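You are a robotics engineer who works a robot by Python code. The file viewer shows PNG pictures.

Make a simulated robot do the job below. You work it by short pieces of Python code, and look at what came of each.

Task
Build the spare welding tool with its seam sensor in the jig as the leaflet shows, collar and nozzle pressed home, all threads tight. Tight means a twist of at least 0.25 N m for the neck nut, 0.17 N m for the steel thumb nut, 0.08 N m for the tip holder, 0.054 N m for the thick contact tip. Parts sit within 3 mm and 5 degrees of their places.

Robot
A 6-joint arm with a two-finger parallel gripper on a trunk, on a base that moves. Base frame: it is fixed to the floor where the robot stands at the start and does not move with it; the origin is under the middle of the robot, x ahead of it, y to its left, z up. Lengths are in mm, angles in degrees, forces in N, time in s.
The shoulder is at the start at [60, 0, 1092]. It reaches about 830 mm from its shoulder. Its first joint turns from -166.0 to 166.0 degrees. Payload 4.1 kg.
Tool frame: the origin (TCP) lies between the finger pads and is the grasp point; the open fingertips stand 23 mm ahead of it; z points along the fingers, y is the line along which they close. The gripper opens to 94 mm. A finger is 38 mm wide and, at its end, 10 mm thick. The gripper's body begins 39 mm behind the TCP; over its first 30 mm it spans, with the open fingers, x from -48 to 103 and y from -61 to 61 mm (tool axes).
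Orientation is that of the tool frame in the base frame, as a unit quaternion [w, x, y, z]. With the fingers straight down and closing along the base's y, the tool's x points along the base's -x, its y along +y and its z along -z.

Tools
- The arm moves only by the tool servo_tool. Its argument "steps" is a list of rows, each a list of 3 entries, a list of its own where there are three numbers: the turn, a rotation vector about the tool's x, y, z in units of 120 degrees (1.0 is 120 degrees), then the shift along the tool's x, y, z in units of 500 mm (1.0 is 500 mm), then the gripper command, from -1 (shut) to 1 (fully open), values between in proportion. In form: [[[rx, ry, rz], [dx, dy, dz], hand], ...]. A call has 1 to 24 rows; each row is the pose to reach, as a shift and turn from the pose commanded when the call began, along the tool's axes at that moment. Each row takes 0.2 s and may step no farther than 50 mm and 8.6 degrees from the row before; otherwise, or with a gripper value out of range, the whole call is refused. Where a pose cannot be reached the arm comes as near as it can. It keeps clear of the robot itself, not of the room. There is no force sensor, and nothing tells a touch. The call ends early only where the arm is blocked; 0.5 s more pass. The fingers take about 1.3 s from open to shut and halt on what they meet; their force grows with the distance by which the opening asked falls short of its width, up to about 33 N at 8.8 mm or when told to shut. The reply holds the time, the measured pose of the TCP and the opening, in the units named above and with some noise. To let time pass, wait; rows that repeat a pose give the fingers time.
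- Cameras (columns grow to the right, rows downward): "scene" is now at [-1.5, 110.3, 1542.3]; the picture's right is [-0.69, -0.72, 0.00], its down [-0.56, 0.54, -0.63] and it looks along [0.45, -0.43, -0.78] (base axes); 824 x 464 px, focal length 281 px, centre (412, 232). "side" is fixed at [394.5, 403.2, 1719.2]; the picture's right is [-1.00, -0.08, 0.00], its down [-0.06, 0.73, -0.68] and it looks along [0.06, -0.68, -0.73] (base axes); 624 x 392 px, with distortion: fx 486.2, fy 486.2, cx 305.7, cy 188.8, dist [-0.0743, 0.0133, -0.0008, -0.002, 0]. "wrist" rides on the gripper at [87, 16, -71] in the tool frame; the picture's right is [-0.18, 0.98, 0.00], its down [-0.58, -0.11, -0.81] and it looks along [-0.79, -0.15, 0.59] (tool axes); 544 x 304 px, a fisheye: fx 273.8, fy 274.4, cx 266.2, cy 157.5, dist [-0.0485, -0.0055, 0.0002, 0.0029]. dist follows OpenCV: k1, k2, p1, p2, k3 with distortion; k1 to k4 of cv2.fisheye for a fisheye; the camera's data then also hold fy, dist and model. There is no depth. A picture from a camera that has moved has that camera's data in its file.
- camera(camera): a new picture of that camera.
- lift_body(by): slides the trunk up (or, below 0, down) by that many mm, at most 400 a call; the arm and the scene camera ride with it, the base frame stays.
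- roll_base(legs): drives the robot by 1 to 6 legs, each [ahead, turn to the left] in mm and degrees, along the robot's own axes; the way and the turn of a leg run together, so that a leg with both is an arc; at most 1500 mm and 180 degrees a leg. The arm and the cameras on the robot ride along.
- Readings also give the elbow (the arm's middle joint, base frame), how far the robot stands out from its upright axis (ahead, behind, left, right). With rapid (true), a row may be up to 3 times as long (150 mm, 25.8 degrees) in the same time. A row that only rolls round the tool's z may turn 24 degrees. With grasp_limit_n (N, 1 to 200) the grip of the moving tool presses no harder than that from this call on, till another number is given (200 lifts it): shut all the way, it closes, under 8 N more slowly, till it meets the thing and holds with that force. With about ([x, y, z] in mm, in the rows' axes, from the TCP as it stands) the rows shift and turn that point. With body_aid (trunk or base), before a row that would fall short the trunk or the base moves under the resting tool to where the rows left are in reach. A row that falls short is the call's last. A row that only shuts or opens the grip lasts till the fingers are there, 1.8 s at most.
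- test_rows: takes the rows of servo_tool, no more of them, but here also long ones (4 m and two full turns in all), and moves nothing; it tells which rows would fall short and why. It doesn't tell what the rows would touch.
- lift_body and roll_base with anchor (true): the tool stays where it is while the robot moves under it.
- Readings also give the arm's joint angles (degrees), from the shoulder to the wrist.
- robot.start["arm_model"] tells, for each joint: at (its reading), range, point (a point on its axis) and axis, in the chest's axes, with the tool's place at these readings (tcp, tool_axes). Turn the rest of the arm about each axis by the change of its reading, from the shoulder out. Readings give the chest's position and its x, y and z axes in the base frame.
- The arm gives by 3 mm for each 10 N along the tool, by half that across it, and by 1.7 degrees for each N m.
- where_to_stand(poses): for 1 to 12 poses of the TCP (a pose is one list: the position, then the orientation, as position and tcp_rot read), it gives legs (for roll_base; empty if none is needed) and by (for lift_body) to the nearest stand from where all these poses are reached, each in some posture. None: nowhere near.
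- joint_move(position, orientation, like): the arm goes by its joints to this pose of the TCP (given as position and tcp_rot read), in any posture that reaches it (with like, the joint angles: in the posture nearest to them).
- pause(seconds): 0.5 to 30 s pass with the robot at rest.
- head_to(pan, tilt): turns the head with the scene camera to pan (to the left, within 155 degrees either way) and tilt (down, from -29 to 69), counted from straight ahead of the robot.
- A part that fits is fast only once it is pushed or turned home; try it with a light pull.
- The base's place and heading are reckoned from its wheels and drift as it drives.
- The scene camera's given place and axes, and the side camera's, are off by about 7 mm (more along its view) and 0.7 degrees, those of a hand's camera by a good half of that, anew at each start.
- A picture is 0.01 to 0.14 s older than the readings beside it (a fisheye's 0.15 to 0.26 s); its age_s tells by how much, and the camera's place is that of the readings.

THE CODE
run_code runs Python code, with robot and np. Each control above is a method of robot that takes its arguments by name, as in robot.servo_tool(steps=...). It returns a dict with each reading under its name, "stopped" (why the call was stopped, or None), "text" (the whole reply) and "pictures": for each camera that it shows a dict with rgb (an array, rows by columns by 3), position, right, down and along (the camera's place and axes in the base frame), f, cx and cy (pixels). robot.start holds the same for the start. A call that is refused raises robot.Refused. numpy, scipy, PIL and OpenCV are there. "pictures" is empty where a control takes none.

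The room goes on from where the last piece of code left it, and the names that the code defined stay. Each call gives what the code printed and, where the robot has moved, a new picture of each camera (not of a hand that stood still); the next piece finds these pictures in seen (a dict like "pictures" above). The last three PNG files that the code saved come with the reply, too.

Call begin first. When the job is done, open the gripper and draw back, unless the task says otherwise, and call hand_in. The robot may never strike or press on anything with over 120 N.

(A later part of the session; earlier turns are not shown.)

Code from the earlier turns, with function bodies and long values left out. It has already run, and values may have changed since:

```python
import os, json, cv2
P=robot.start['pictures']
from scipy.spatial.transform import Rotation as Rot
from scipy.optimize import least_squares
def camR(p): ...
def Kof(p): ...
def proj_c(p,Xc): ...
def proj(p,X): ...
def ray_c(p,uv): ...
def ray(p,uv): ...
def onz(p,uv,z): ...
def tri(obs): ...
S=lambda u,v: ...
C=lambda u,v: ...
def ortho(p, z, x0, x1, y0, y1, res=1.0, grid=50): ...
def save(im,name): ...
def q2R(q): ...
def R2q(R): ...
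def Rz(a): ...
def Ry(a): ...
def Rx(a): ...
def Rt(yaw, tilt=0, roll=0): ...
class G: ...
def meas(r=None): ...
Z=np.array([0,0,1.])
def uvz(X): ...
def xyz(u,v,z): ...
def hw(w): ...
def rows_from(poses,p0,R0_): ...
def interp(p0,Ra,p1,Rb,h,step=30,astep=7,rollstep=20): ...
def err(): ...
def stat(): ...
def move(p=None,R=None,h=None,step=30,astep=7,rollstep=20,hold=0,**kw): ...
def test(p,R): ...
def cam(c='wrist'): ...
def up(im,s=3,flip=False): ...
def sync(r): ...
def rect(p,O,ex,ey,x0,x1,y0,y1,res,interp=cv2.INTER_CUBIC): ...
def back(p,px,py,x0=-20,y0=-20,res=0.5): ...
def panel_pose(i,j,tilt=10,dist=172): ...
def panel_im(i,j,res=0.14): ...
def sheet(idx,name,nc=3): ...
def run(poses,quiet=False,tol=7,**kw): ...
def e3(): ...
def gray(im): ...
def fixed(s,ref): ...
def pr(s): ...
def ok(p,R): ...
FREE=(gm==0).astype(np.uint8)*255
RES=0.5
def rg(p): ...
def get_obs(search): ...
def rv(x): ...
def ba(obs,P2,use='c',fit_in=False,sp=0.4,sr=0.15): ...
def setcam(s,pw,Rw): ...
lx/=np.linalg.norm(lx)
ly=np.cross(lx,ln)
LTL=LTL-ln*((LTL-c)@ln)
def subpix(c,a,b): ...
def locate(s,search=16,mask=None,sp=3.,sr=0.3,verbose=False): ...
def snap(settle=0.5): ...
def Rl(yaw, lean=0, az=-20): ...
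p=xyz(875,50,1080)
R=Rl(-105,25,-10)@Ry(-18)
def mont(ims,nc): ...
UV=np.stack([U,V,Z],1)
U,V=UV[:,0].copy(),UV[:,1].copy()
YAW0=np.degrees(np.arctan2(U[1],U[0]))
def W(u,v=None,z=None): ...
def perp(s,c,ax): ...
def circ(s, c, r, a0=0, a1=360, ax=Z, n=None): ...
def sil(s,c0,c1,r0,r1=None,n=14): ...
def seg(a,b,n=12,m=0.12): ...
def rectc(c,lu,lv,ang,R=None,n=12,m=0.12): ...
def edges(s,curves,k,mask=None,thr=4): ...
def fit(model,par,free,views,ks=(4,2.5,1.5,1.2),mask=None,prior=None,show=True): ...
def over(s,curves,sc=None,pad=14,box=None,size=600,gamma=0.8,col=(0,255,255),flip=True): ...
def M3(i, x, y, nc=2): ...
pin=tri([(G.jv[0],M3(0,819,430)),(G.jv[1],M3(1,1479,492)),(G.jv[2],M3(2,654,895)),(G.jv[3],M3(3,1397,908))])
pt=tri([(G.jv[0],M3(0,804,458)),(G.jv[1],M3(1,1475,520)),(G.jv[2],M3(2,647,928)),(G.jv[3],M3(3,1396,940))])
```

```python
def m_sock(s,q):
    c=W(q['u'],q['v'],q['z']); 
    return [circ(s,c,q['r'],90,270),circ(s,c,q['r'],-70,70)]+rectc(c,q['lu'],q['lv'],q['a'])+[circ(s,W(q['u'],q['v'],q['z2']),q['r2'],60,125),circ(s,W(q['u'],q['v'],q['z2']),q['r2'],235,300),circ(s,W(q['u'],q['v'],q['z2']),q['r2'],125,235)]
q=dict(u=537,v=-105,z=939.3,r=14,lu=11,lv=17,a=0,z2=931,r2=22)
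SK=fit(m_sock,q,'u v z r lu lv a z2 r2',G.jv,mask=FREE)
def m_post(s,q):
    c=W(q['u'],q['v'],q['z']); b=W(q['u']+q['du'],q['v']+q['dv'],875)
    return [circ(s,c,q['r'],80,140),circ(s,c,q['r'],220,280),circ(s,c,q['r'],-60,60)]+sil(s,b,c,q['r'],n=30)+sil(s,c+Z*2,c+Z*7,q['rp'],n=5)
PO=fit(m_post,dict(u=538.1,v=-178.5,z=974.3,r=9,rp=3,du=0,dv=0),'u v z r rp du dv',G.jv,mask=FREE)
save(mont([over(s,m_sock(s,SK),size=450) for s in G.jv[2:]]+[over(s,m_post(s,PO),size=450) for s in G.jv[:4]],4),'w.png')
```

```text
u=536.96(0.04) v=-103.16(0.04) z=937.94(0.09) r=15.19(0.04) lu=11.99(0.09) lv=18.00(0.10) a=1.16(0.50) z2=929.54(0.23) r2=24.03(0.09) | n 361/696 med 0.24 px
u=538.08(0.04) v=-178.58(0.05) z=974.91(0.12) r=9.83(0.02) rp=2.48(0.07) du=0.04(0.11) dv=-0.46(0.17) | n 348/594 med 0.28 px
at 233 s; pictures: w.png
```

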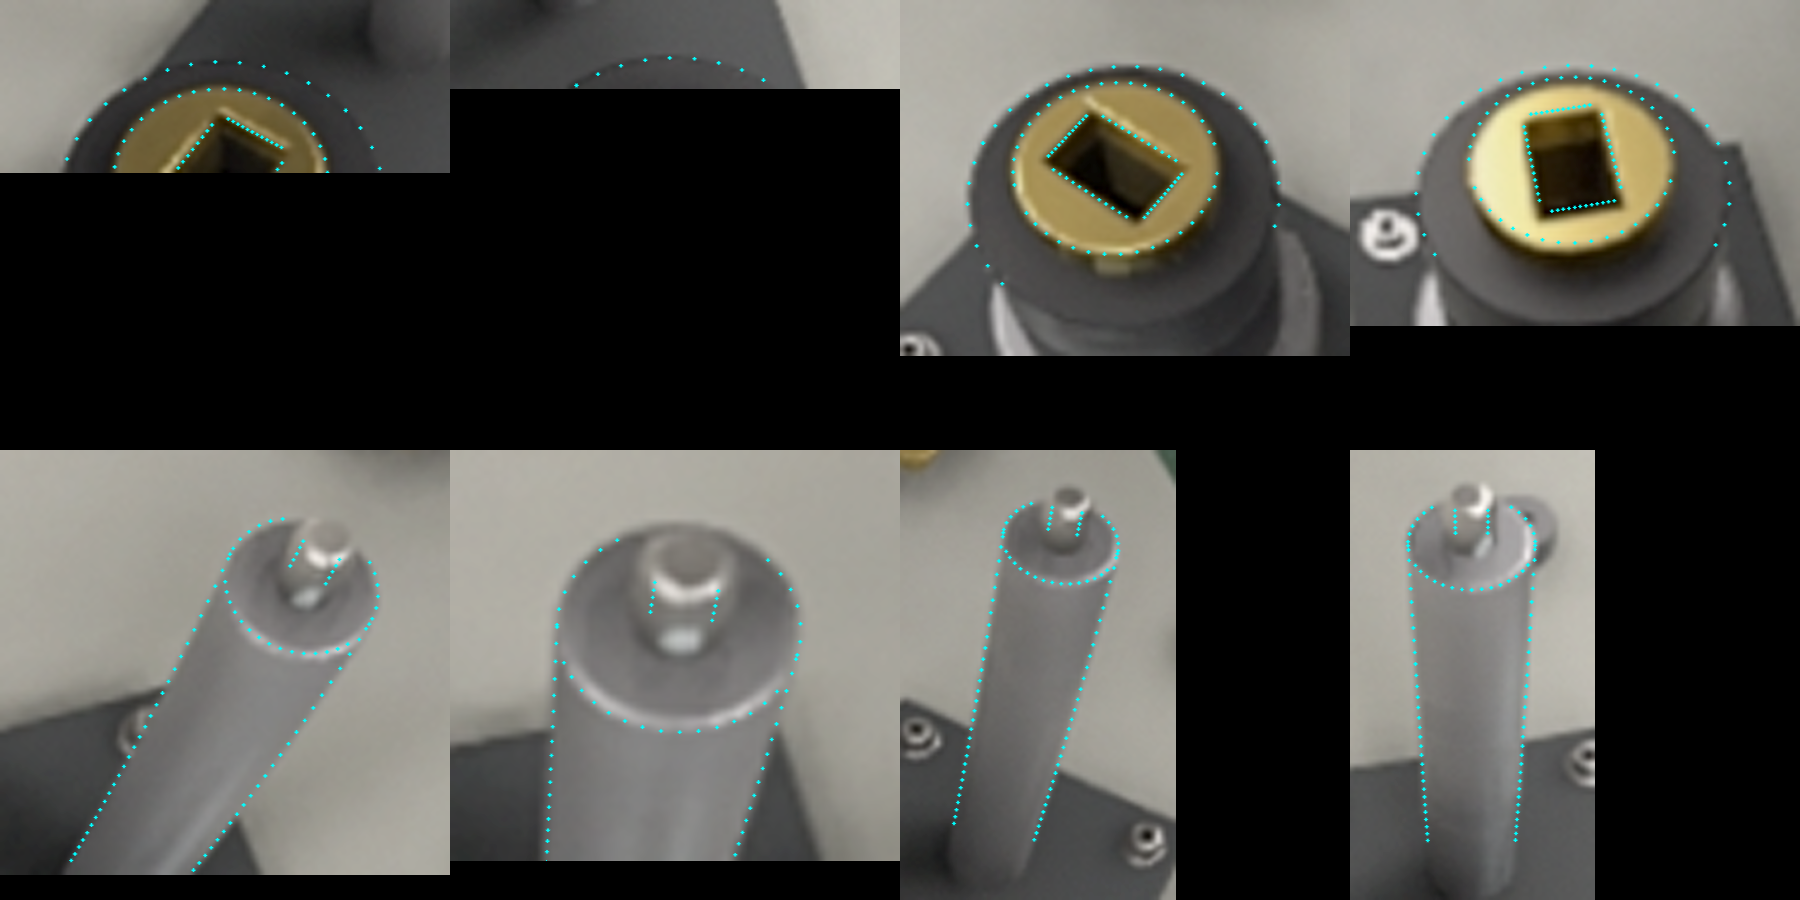

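```python
move(xyz(560,-60,1110),Rt(20),quiet=True)
G.rv=[]
for u,v,z,yaw in [(640,160,1080,-20),(660,140,1080,50),(660,170,1080,-90),(590,130,1000,-20),(620,50,985,-20),(650,50,985,50)]:
    if G.p[2]>1050 and z<1050: move(xyz(560,130,1090),Rt(-20),quiet=True); move(xyz(560,130,1000),quiet=True)
    if yaw==50 and z<1050: move(xyz(620,30,1000),Rt(15),quiet=True)
    move(xyz(u,v,z),Rt(yaw),quiet=True); s=snap(); G.rv.append(s)
save(mont([up(s['rgb'][:210,110:420],3,True) for s in G.rv],2),'w.png')
```

```text
at 255 s; pictures: scene, wrist, side, w.png
```

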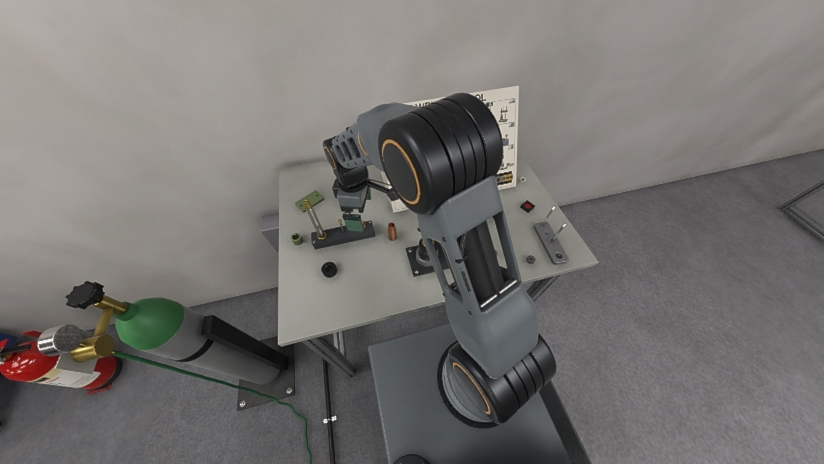

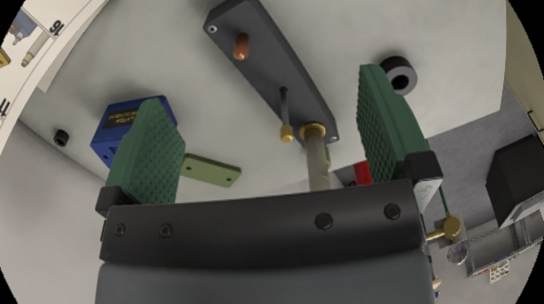

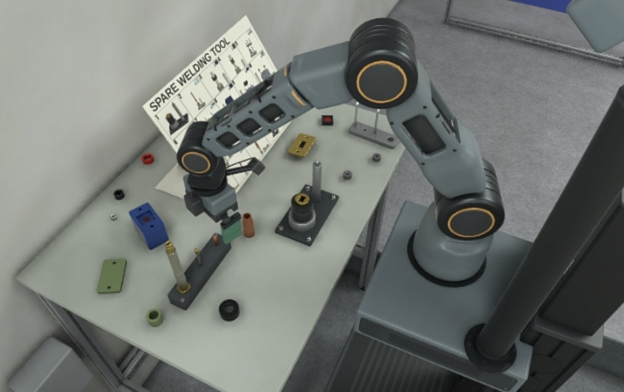

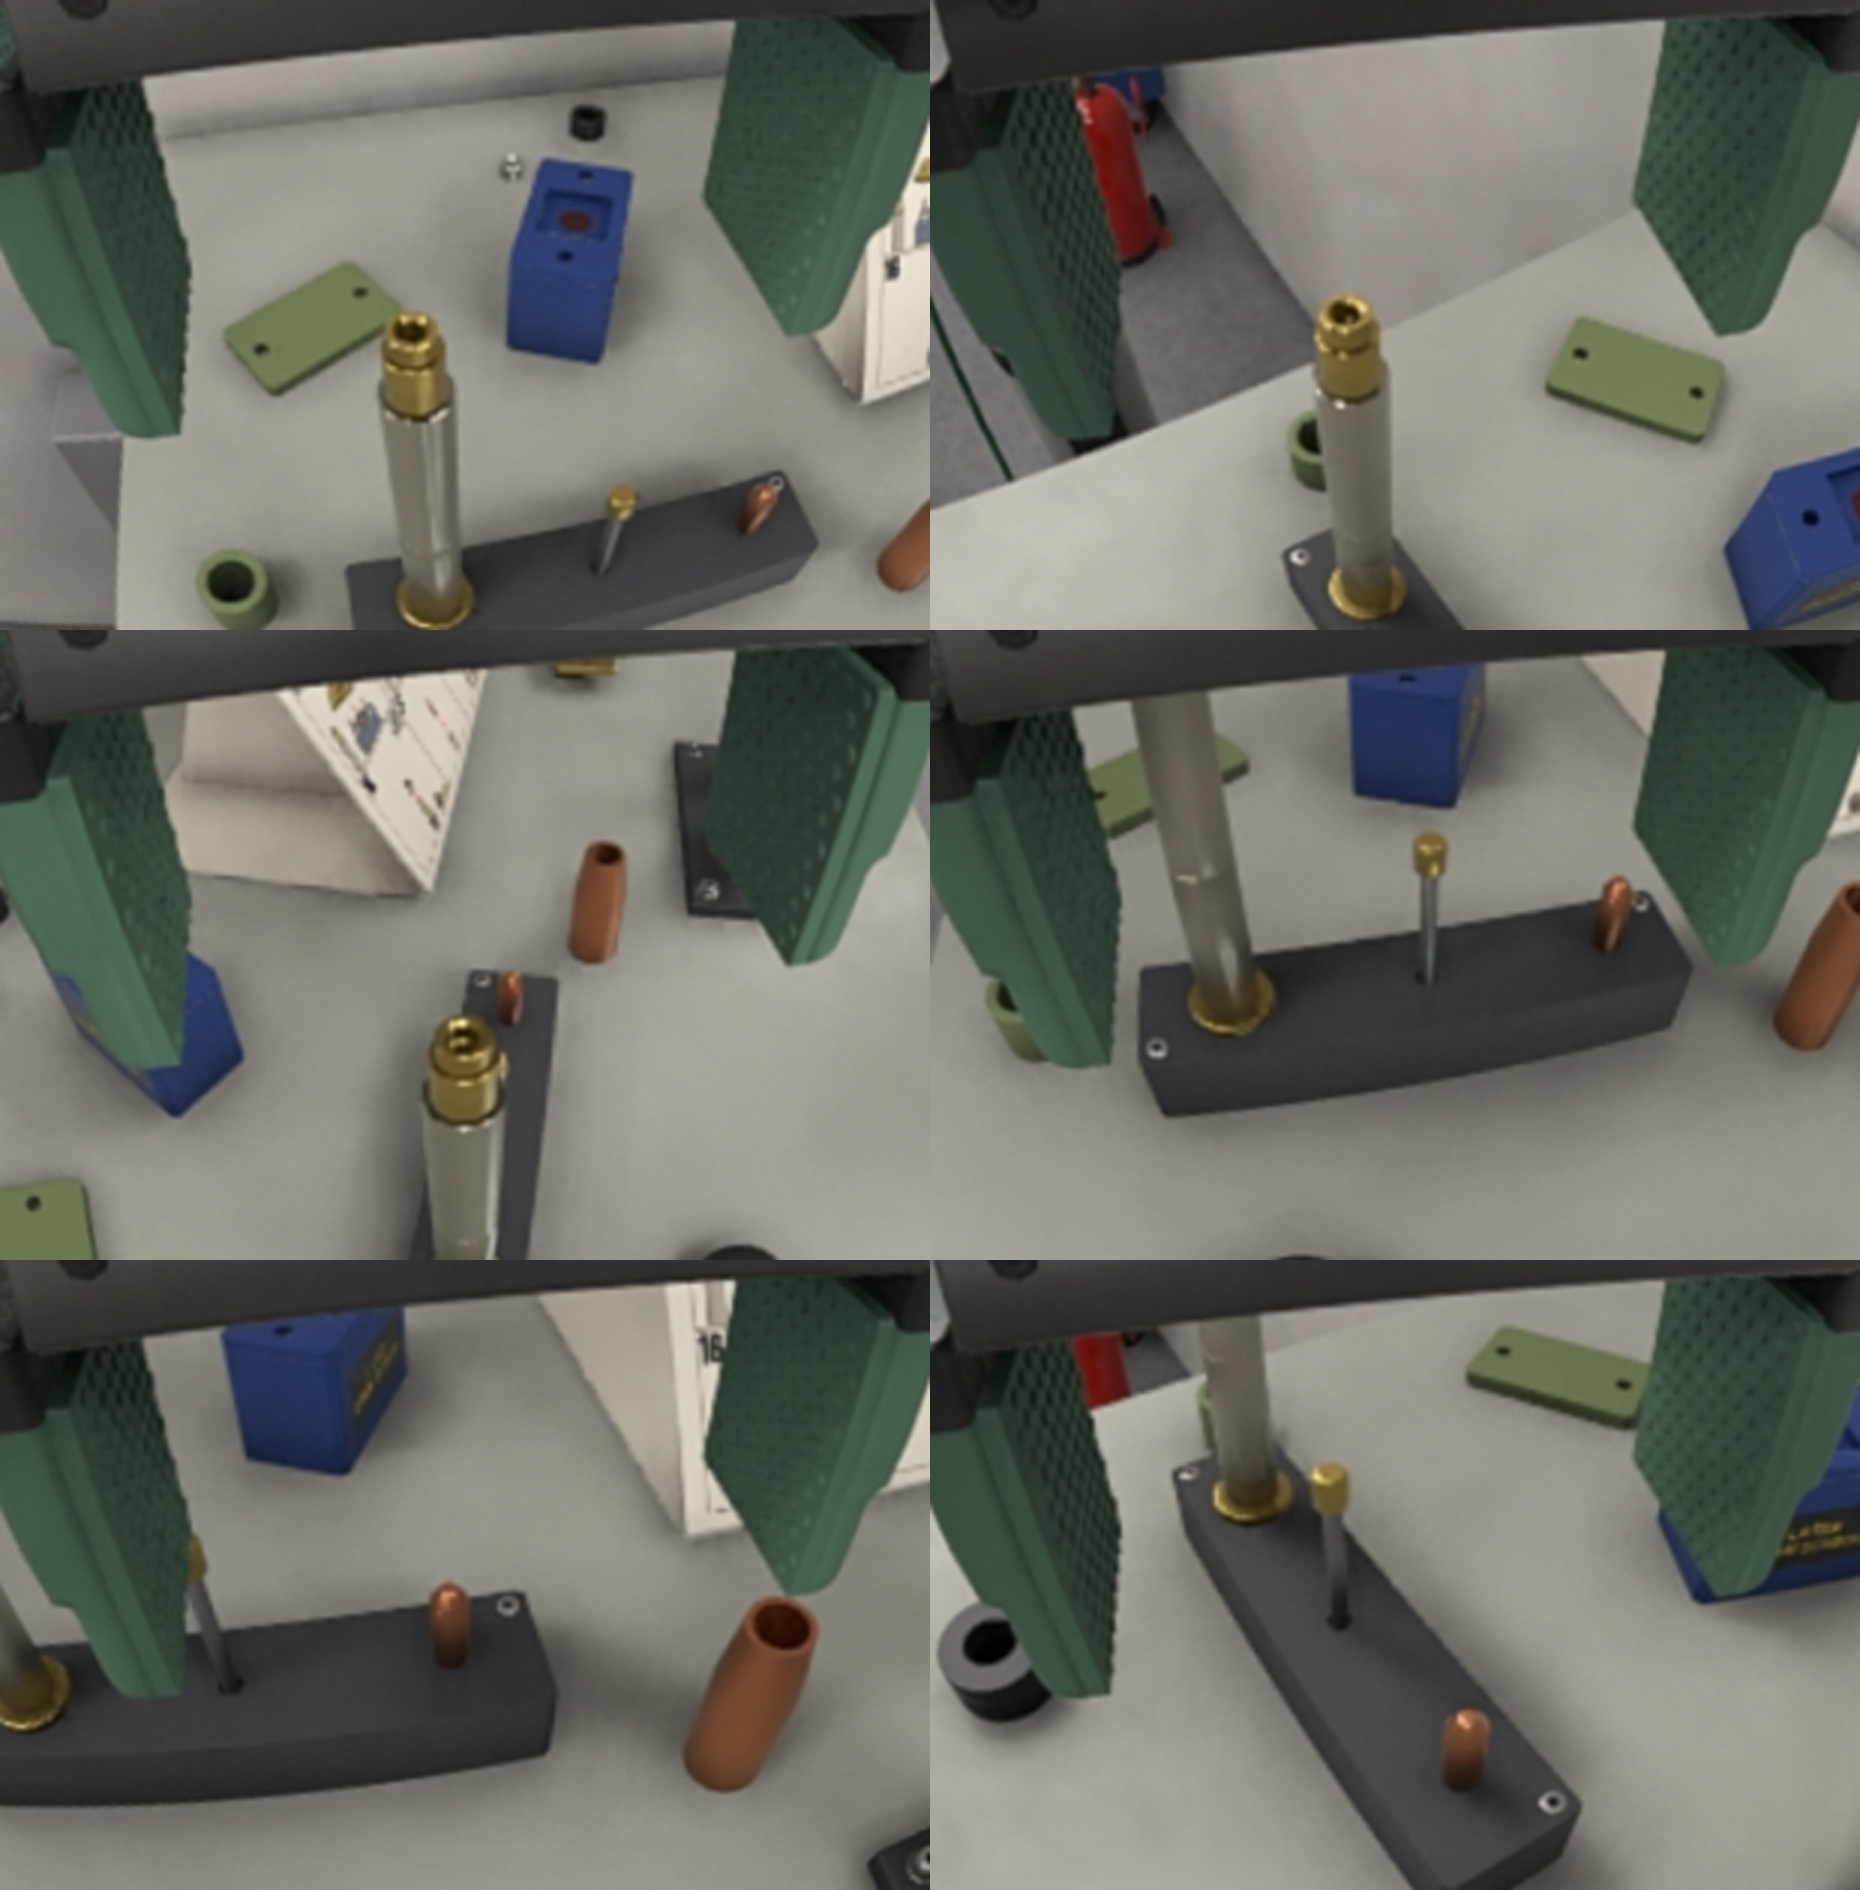

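```python
def T3(views,lst,nc=2):
    X,e=tri([(views[i],M3(i,x,y,nc)) for i,x,y in lst]); return uvz(X),e
for k,l in {'necktop':[(0,410,325),(1,1346,311),(2,462,1038)],'flange':[(0,435,599),(1,1367,590),(3,1232,1000),(5,1251,1495)],
 'linertop':[(0,624,495),(3,1431,842),(5,1328,1472)],'linerhole':[(0,599,569),(3,1425,979),(4,230,1685),(5,1339,1620)],
 'tiptop':[(0,768,487),(2,510,976),(3,1620,882),(4,448,1590),(5,1468,1718)],'tipbase':[(3,1606,944),(4,451,1657),(5,1463,1777)],
 'screwR':[(0,776,484),(2,482,979),(3,1641,902),(4,508,1606),(5,1552,1801)],'screwL':[(1,1299,556),(3,1157,1048),(5,1187,1474)],
 'nozzletop':[(2,606,853),(4,781,1627)],'sensor hole':[(0,565,256),(1,1810,518),(3,1407,678),(4,283,1330)],'gp1':[(0,261,349),(1,1580,353),(5,1502,1351)],'gp2':[(0,360,293),(1,1696,392),(5,1623,1384)],'sensor corner':[(0,601,362),(3,1455,807),(4,345,1473),(5,1700,1602)]}.items(): print(k,*T3(G.rv,l))
def m_neck(s,q):
    ax=lambda z: W(q['u']+q['du']*(z-1000)/100,q['v']+q['dv']*(z-1000)/100,z)
    return sil(s,ax(900),ax(q['z1']-3),q['r'],n=30)+sil(s,ax(q['z1']+4),ax(q['z2']-2),q['r2'],n=6)+[circ(s,ax(q['z3']),q['r3'],100,260),circ(s,ax(q['zf']),q['rf'],-100,100),circ(s,ax(q['z1']),q['r2'],-60,60)]
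nt=T3(G.rv,[(0,410,325),(1,1346,311),(2,462,1038)])[0]
NK=fit(m_neck,dict(u=nt[0],v=nt[1],du=0,dv=0,r=8,z1=nt[2]-22,r2=6.5,z2=nt[2]-8,z3=nt[2],r3=5,zf=888,rf=13),'u v du dv r r2 z3 r3 zf rf z1',G.rv[:4],mask=FREE)
save(mont([over(s,m_neck(s,NK),size=900) for s in G.rv[:4]],4),'w.png')
```

```text
necktop [ 663.52  168.88 1027.95] [0.87 0.65 0.56]
flange [662.98 168.44 881.53] [0.33 0.17 0.27 0.19]
linertop [663.84 108.29 933.81] [0.6  0.67 0.32]
linerhole [663.75 108.94 878.97] [0.15 0.83 0.8  0.07]
tiptop [664.9   48.47 906.64] [1.15 0.1  0.88 0.43 0.68]
tipbase [664.75  48.28 878.77] [0.69 0.52 0.42]
screwR [678.38  29.79 880.48] [0.36 0.05 0.55 0.17 0.19]
screwL [648.66 192.67 879.66] [0.86 0.66 0.62]
nozzletop [629.91 -24.6  912.42] [0.16 0.31]
sensor hole [797.76  87.39 908.54] [0.24 0.49 0.57 0.34]
gp1 [813.1  229.1  857.39] [0.36 0.56 0.46]
gp2 [843.51 177.77 857.42] [0.31 0.54 0.25]
sensor corner [780.83  69.46 851.02] [0.11 0.77 0.92 0.31]
u=663.23(0.04) v=168.50(0.04) du=-0.01(0.10) dv=0.15(0.06) r=8.88(0.03) r2=6.96(0.07) z3=1027.04(0.19) r3=2.58(0.12) zf=885.21(0.28) rf=13.16(0.09) z1=1004.51(0.17) | n 390/528 med 0.23 px
at 255 s; pictures: none, as the robot has not moved
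```

View /workdir/runs/start0/w.png

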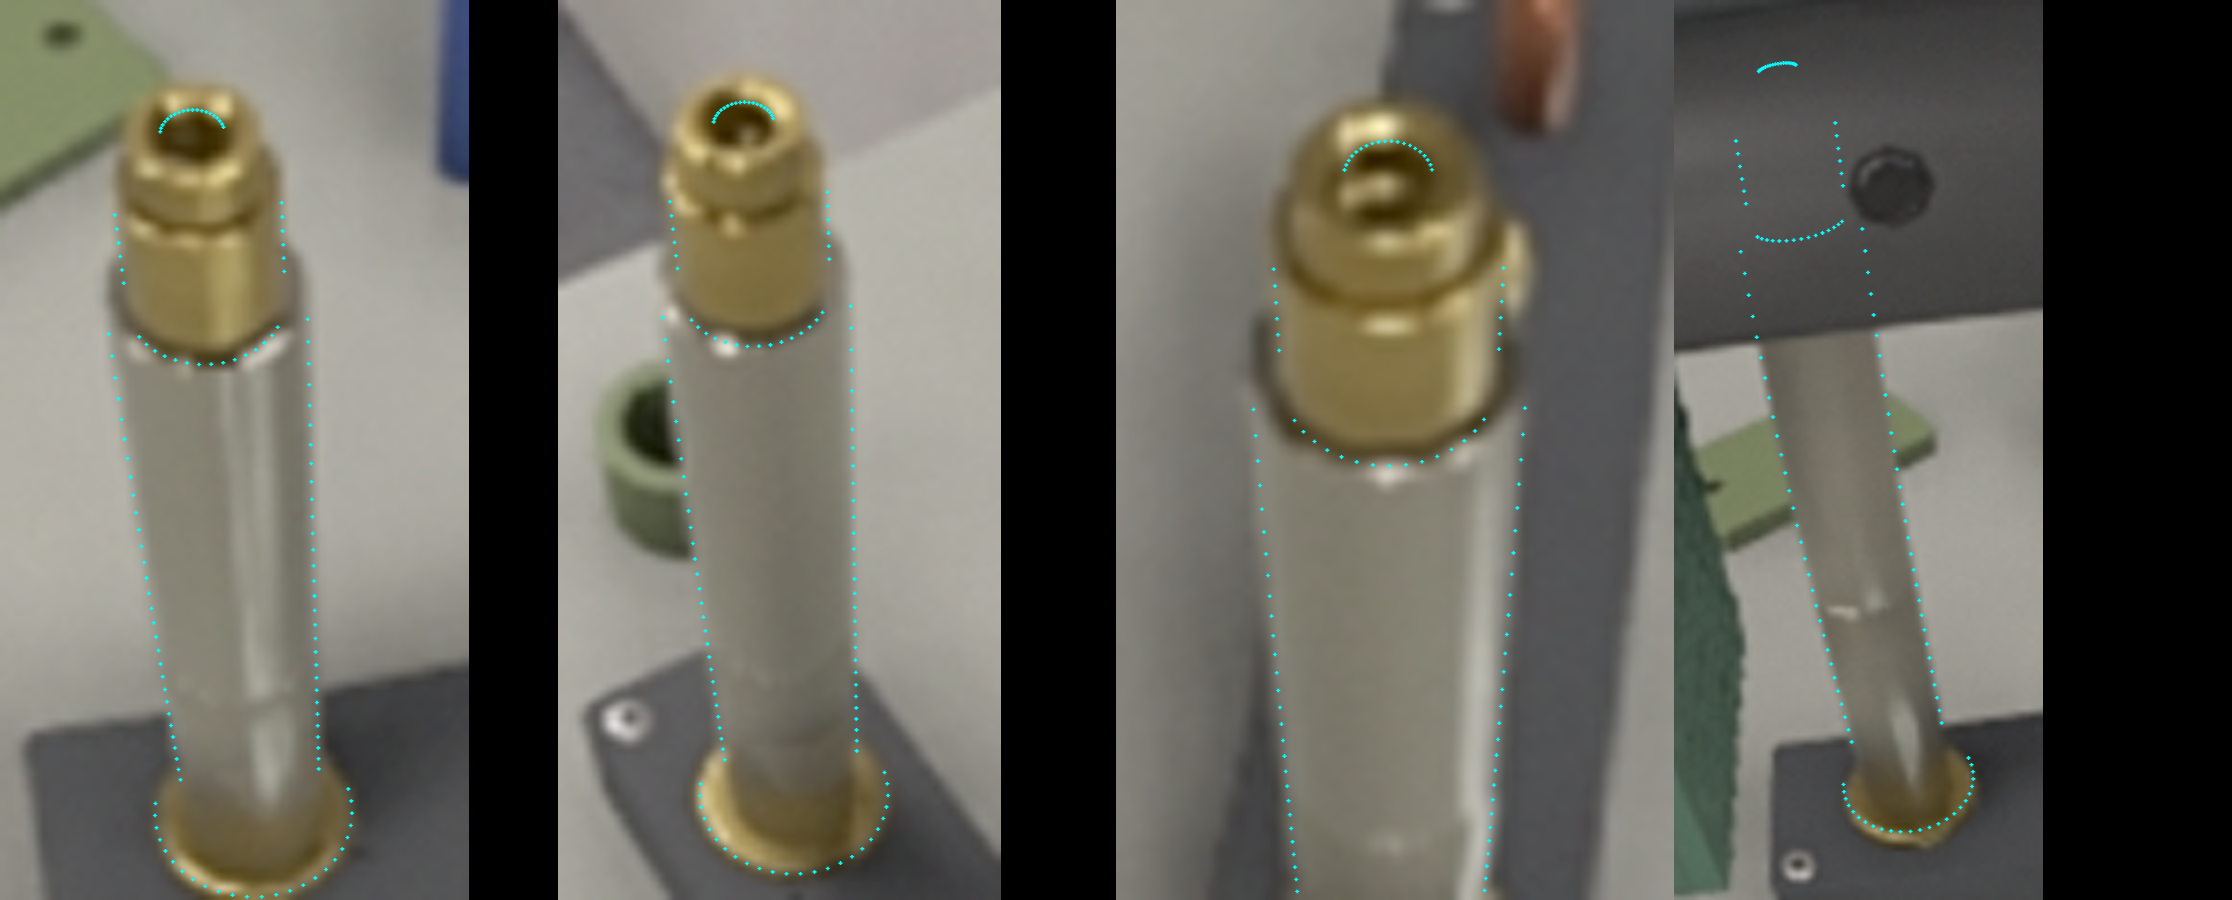

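```python
move(xyz(620,30,1100),Rt(15),quiet=True)
move(xyz(600,60,1120),Rt(-20),quiet=True)
robot.head_to(pan=-50,tilt=50); G.s1=cam('scene'); save(up(G.s1['rgb'],2),'a.png')
robot.head_to(pan=-120,tilt=50); G.s2=cam('scene'); save(up(G.s2['rgb'],2),'b.png')
robot.head_to(pan=30,tilt=50); G.s3=cam('scene'); save(up(G.s3['rgb'],2),'c.png')
```

```text
at 264 s; pictures: scene, wrist, side, a.png, b.png, c.png
```

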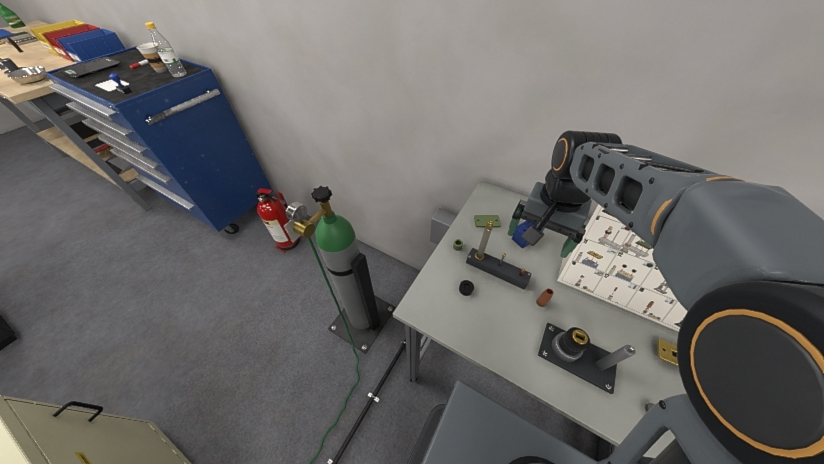

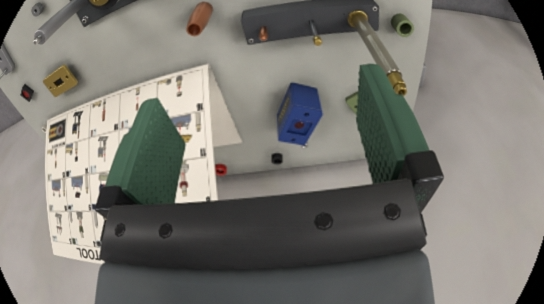

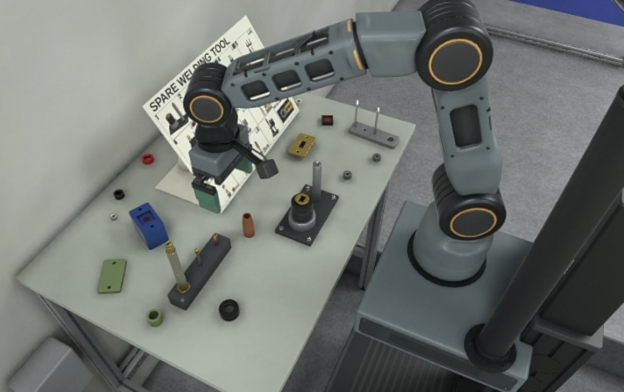

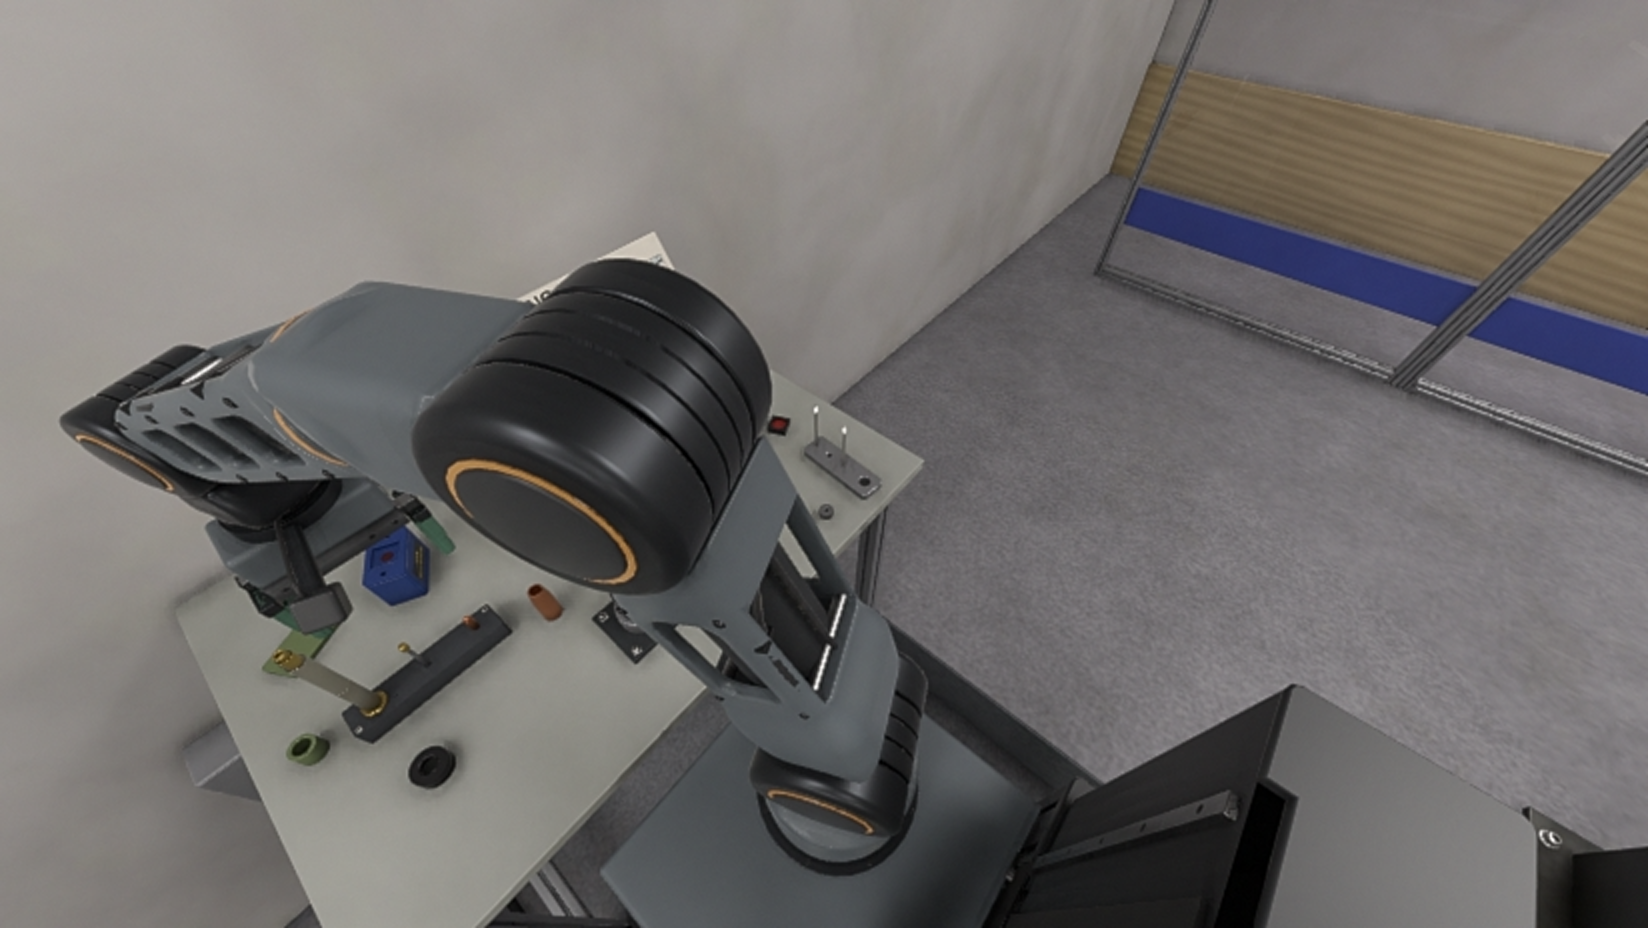

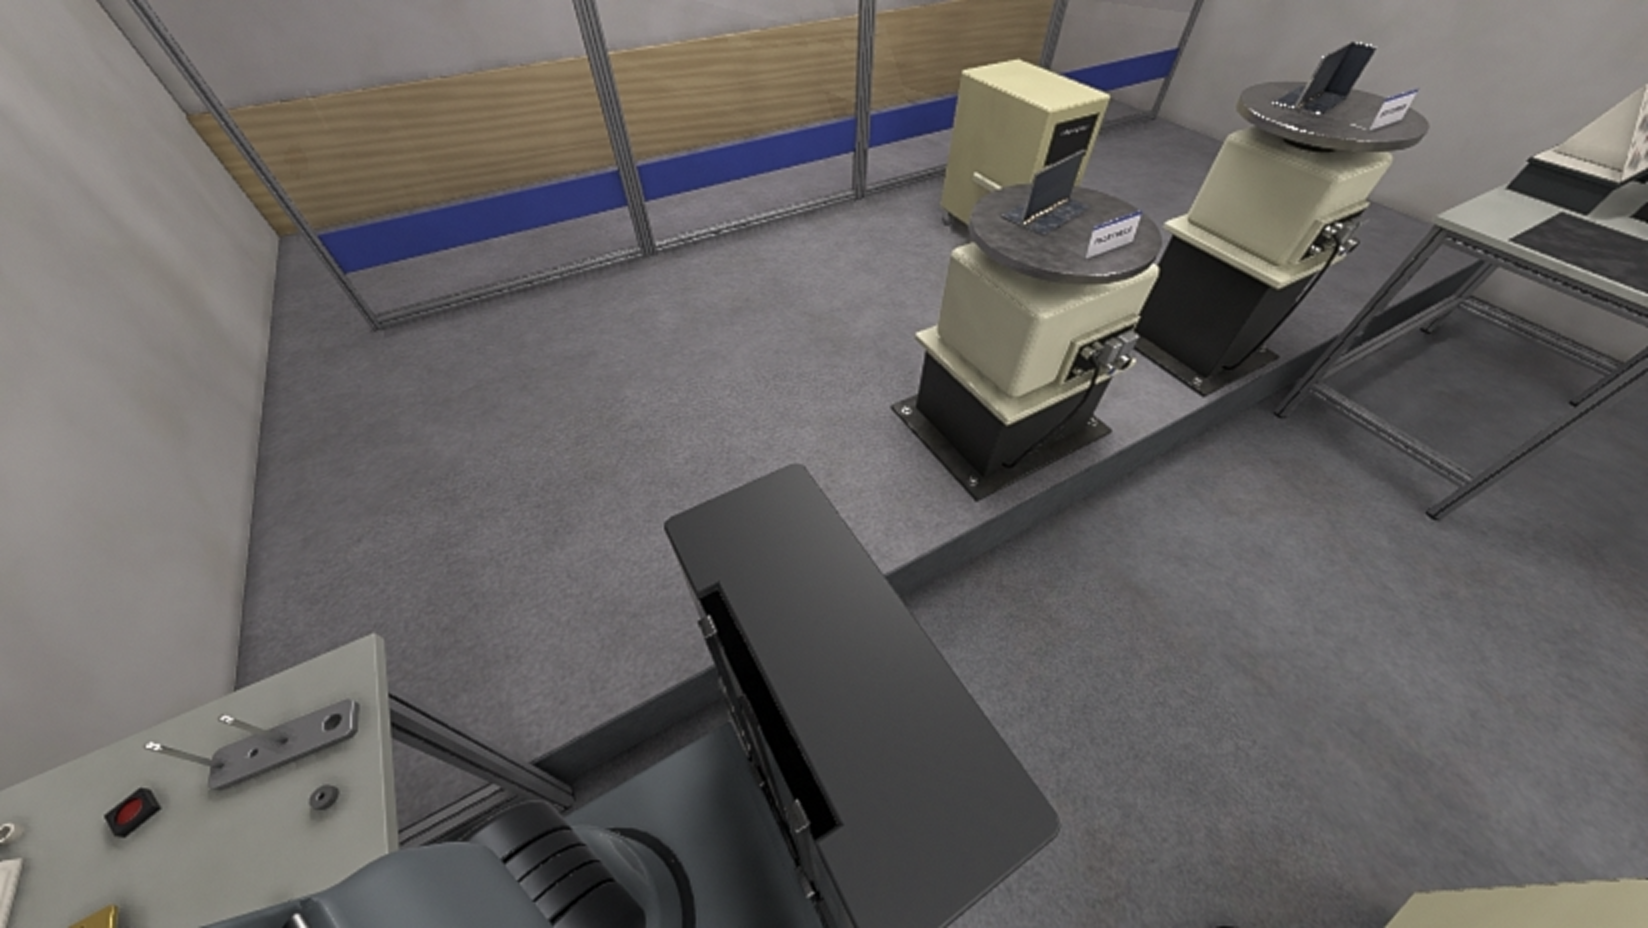

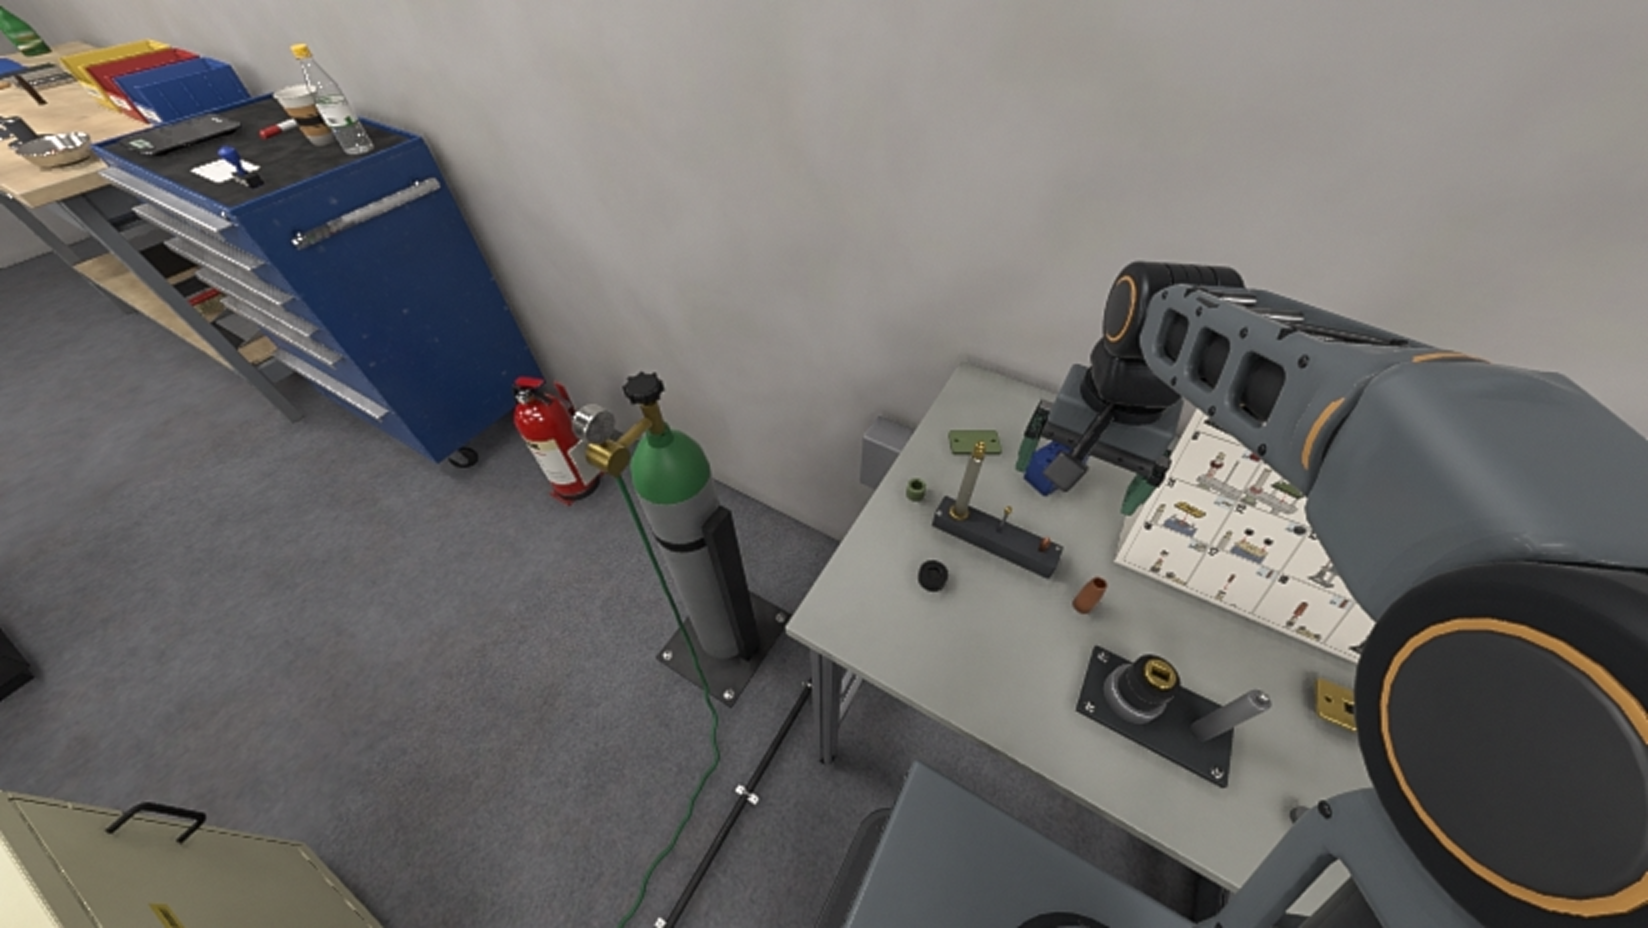

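```python
h2=lambda x,y:((x+.5)/2-.5,(y+.5)/2-.5)
def F(s,pts,z=0): 
    for x,y in pts: print('  ',(x,y),uvz(onz(s,h2(x,y),z)))
print('wall left'); F(G.s3,[(720,484),(836,540)])
print('wall right z=0'); F(G.s1,[(835,400),(1110,176)]); F(G.s2,[(236,685),(279,238)])
print('kerb bottom'); F(G.s2,[(905,600),(1290,378),(580,790),(715,705)])
print('kerb top z=0'); F(G.s2,[(888,574),(1340,334),(533,762),(712,668)])
print('kerb top z=120'); F(G.s2,[(888,574),(1340,334),(533,762),(712,668)],120)
print('legs'); F(G.s3,[(828,763)]); F(G.s2,[(572,800)])
print('conduit'); F(G.s3,[(808,686),(746,795),(662,922)])
print('bottle plate'); F(G.s3,[(657,658),(730,707),(790,617)])
print('cabinet'); F(G.s3,[(383,927)])
print('table corners'); F(G.s3,[(787,630),(964,361)],851); F(G.s1,[(922,462)],851)
print('side: wall',[uvz(onz(P['side'],S(*a),0)) for a in [(990,282),(1200,3)]],'kerb',[uvz(onz(P['side'],S(*a),0)) for a in [(1140,845),(1300,915),(1135,755),(1420,862)]])
```

```text
wall left
   (720, 484) [1008.95 1030.7     0.  ]
   (836, 540) [1019.94  569.5     0.  ]
wall right z=0
   (835, 400) [ 1184.17 -1264.56     0.  ]
   (1110, 176) [ 1197.26 -3950.83     0.  ]
   (236, 685) [ 1189.22 -1240.22     0.  ]
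   (279, 238) [ 1235.42 -3980.44     0.  ]
kerb bottom
   (905, 600) [-528.88 -575.01    0.  ]
   (1290, 378) [-2473.57  -633.       0.  ]
   (580, 790) [ 437.32 -540.66    0.  ]
   (715, 705) [  78.88 -567.5     0.  ]
kerb top z=0
   (888, 574) [-532.12 -672.53    0.  ]
   (1340, 334) [-2946.6   -706.74     0.  ]
   (533, 762) [ 524.76 -658.7     0.  ]
   (712, 668) [  49.56 -662.88    0.  ]
kerb top z=120
   (888, 574) [-486.65 -621.64  120.  ]
   (1340, 334) [-2713.34  -653.19   120.  ]
   (533, 762) [ 488.03 -608.89  120.  ]
   (712, 668) [  49.8  -612.74  120.  ]
legs
   (828, 763) [450.02 259.06   0.  ]
   (572, 800) [ 459.04 -528.7     0.  ]
conduit
   (808, 686) [582.95 401.16   0.  ]
   (746, 795) [288.99 391.92   0.  ]
   (662, 922) [  5.26 404.84   0.  ]
bottle plate
   (657, 658) [430.99 801.13   0.  ]
   (730, 707) [431.19 547.95   0.  ]
   (790, 617) [723.1 551.3   0. ]
cabinet
   (383, 927) [-306.11  905.48    0.  ]
table corners
   (787, 630) [397.17 293.81 851.  ]
   (964, 361) [1017.17  301.75  851.  ]
   (922, 462) [ 412.48 -553.73  851.  ]
side: wall [array([ 1103.6 , -1692.13,     0.  ]), array([ 1086.5 , -3036.31,     0.  ])] kerb [array([ 410.37, -591.43,   -0.  ]), array([ 179.71, -577.29,    0.  ]), array([ 467.15, -731.91,    0.  ]), array([  49.8 , -725.61,    0.  ])]
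at 264 s; pictures: none, as the robot has not moved
```

```python
robot.head_to(pan=0,tilt=55)
move(xyz(480,250,1150),Rt(-20),quiet=True)
move(xyz(330,370,1100),Rt(-40),quiet=True)
p=xyz(300,400,880); R=Rt(-90,20); print(test(p,R))
if ok(p,R):
    move(xyz(300,400,1000),Rt(-80,10),quiet=True); move(p,R); G.u1=snap(); save(up(G.u1['rgb'],3,True),'w.png')
```

```text
every row is in reach
t 272.0 pos [421.8, 272.2, 882.2] err [2.13 0.39 2.2 ] rot [ 0.04 -0.27 -0.12] w 93.9 j [-82.4, 57.9, 0.0, 70.0, -9.4, 70.3, 158.0]
at 272 s; pictures: scene, wrist, side, w.png
```

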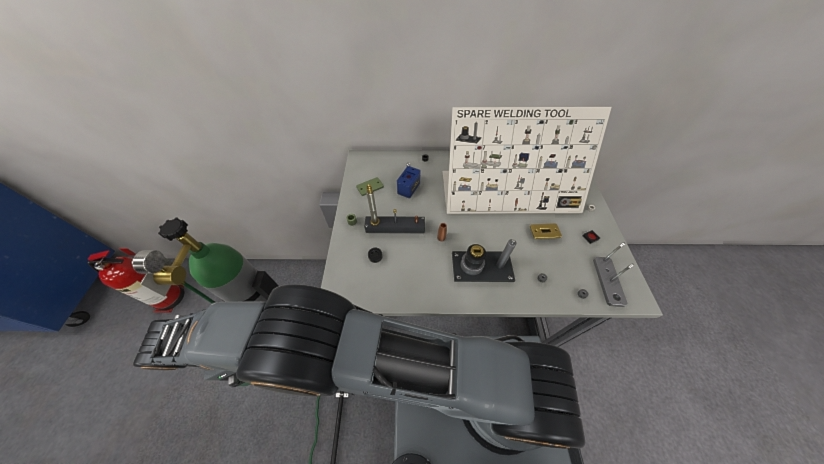

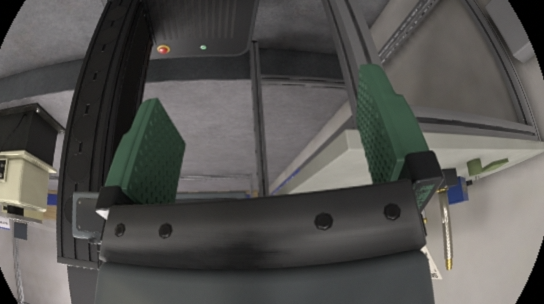

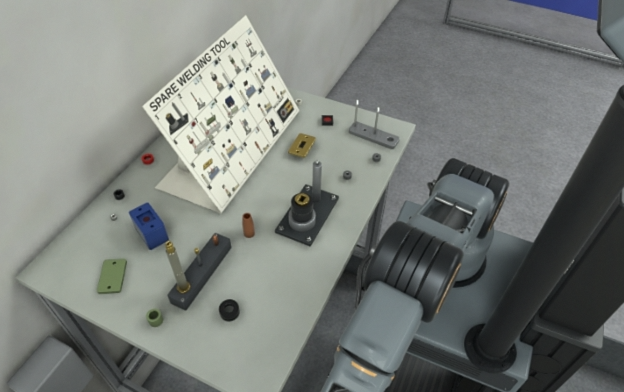

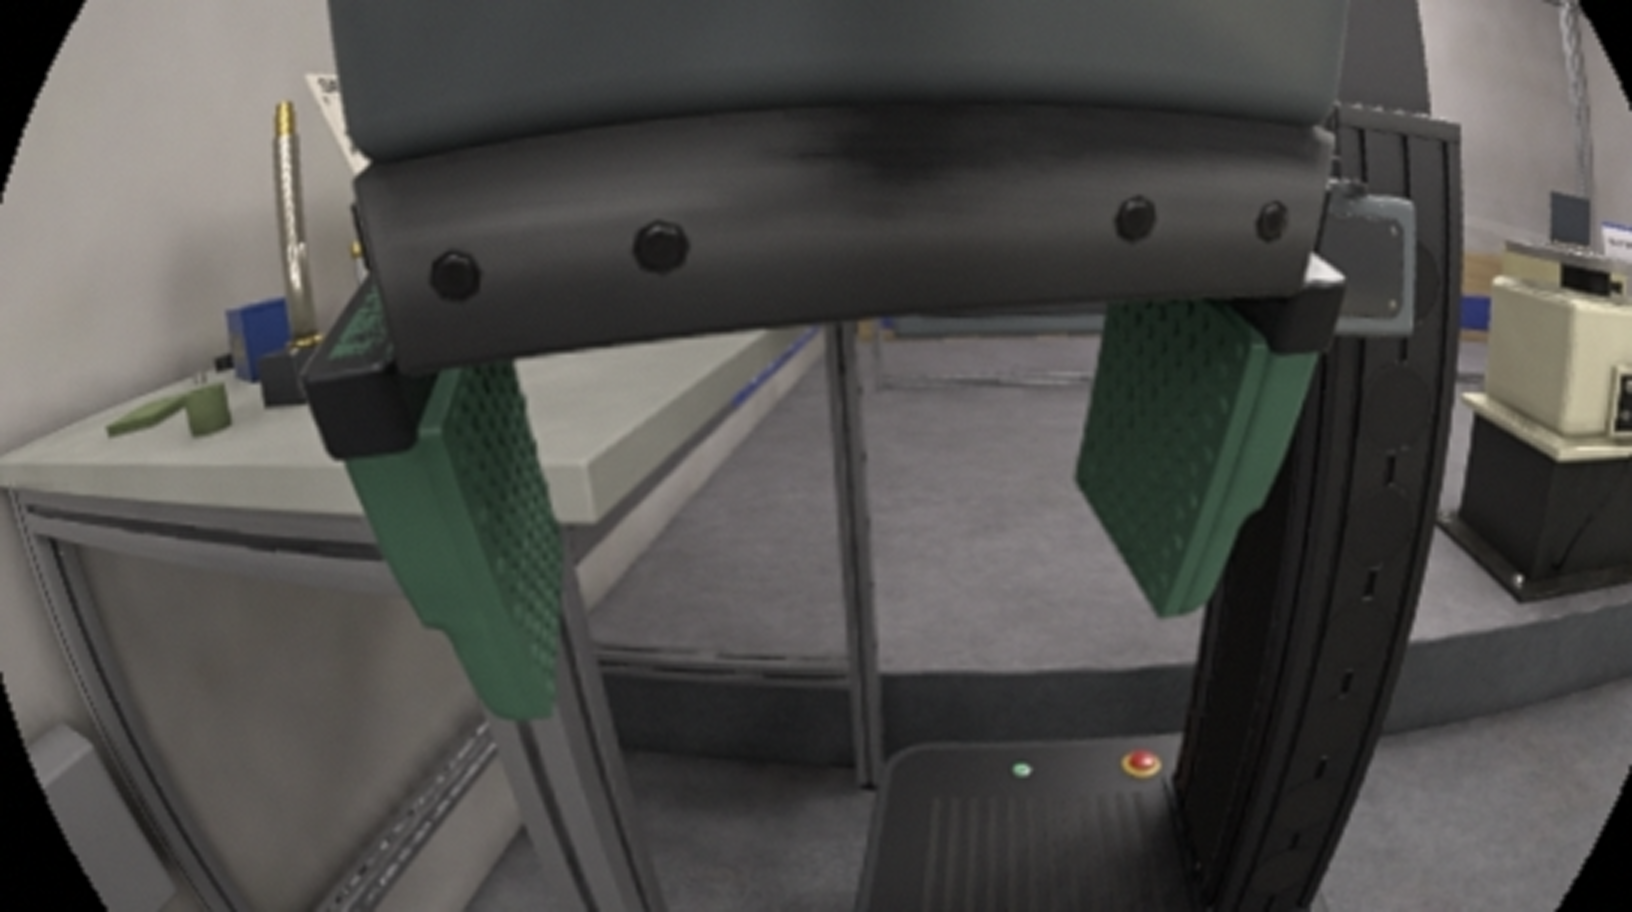

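```python
w3=lambda x,y:((1632-x)/3-0.5,(912-y)/3-0.5)
def onplane(s,uv,n,d):
    r=ray(s,uv)[0]; t=(d-s['position']@n)/(r@n); return uvz(s['position']+t*r)
for a in [(895,333),(1050,332),(1412,333),(1412,200)]: print('box',onplane(G.u1,w3(*a),V,87))
print('table corner',onplane(G.u1,w3(589,463),V,297),onplane(G.u1,w3(595,522),V,297))
for n,a,b in [('stand BL',(950,711),(1010,850)),('stand FL',(1310,543),(1383,607)),('gusset foot',(930,570),(977,710)),('red',(783,641),(818,798)),('sp2',(766,362),(793,540))]:
    X,e=tri([(G.b1,w3(*a)),(G.b2,w3(*b))]); print(n,uvz(X),e,uvz(onz(G.b1,w3(*a),854)),uvz(onz(G.b2,w3(*b),854)))
for n,a in [('gusset2',(882,488)),('stand BR',(854,452)),('holder foot',(838,433)),('corner',(745,463))]: print(n,uvz(onz(G.b2,w3(*a),853)))
for n,(a,b) in {'TL':(17,13),'TR':(854,23),'BL':(11,610),'BR':(847,620)}.items(): print(n,uvz(LTL+lx*(a*RES-10)+ly*(b*RES-10)))
move(xyz(300,400,1050),Rt(-70,10),quiet=True); move(xyz(480,250,1150),Rt(-20),quiet=True)
AM=robot.start['arm_model']; JA=np.array(AM['at']); JP=np.array(AM['point']); JX=np.array(AM['axis']); JR=np.array(AM['range'])
def fk(j,cp=None,cR=None):
    if cp is None: cp=np.array(G.last['chest position']); cR=np.array(G.last['chest axes']).T
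    R=cR.copy(); t=cp.copy(); pts=[]; axs=[]
    for i in range(7):
        pts.append(R@JP[i]+t); axs.append(R@JX[i])
        if i==2: continue
        Q=rv(JX[i]/np.linalg.norm(JX[i])*(j[i]-JA[i])); t=t+R@(JP[i]-Q@JP[i]); R=R@Q
    return R@np.array(AM['tcp'])+t,R@np.array(AM['tool_axes']).T,np.array(pts),np.array(axs)
o_=fk(G.last['joint angles']); print(o_[0],G.last['position'],Rot.from_matrix(o_[1]@meas()[1].T).as_rotvec(degrees=True),o_[2][3],G.last['elbow'])
```

```text
box [328.79  87.   847.91]
box [247.51  87.   846.49]
box [ 26.06  87.   847.82]
box [ 27.67  87.   923.94]
table corner [400.31 297.   848.57] [401.79 297.   829.12]
stand BL [907.63 -44.91 848.89] [0.05 0.06] [906.52 -42.04 854.  ] [906.94 -41.34 854.  ]
stand FL [718.36 -49.02 855.9 ] [0.39 0.41] [717.29 -49.63 854.  ] [717.7  -50.92 854.  ]
gusset foot [ 899.36 -125.95  854.7 ] [0.03 0.03] [ 899.52 -126.54  854.  ] [ 899.41 -126.63  854.  ]
red [ 984.9  -112.42  858.26] [0.14 0.16] [ 987.03 -115.79  854.  ] [ 986.51 -116.48  854.  ]
sp2 [ 984.36 -384.05  845.21] [0.2  0.21] [ 981.13 -370.86  854.  ] [ 980.22 -367.09  854.  ]
gusset2 [ 905.57 -376.76  853.  ]
stand BR [ 916.86 -455.86  853.  ]
holder foot [ 925.02 -507.1   853.  ]
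corner [1018.65 -549.17  853.  ]
TL [ 866.15  -43.26 1114.54]
TR [ 875.87 -461.68 1114.72]
BL [717.12 -47.4  855.93]
BR [ 726.81 -465.32  856.1 ]
[ 537.83   67.8  1150.49] [538.0, 69.2, 1149.5] [ 0.07 -0.16  0.02] [ 258.81 -116.15 1384.38] [259.5, -115.1, 1382.7]
at 276 s; pictures: scene, wrist, side
```

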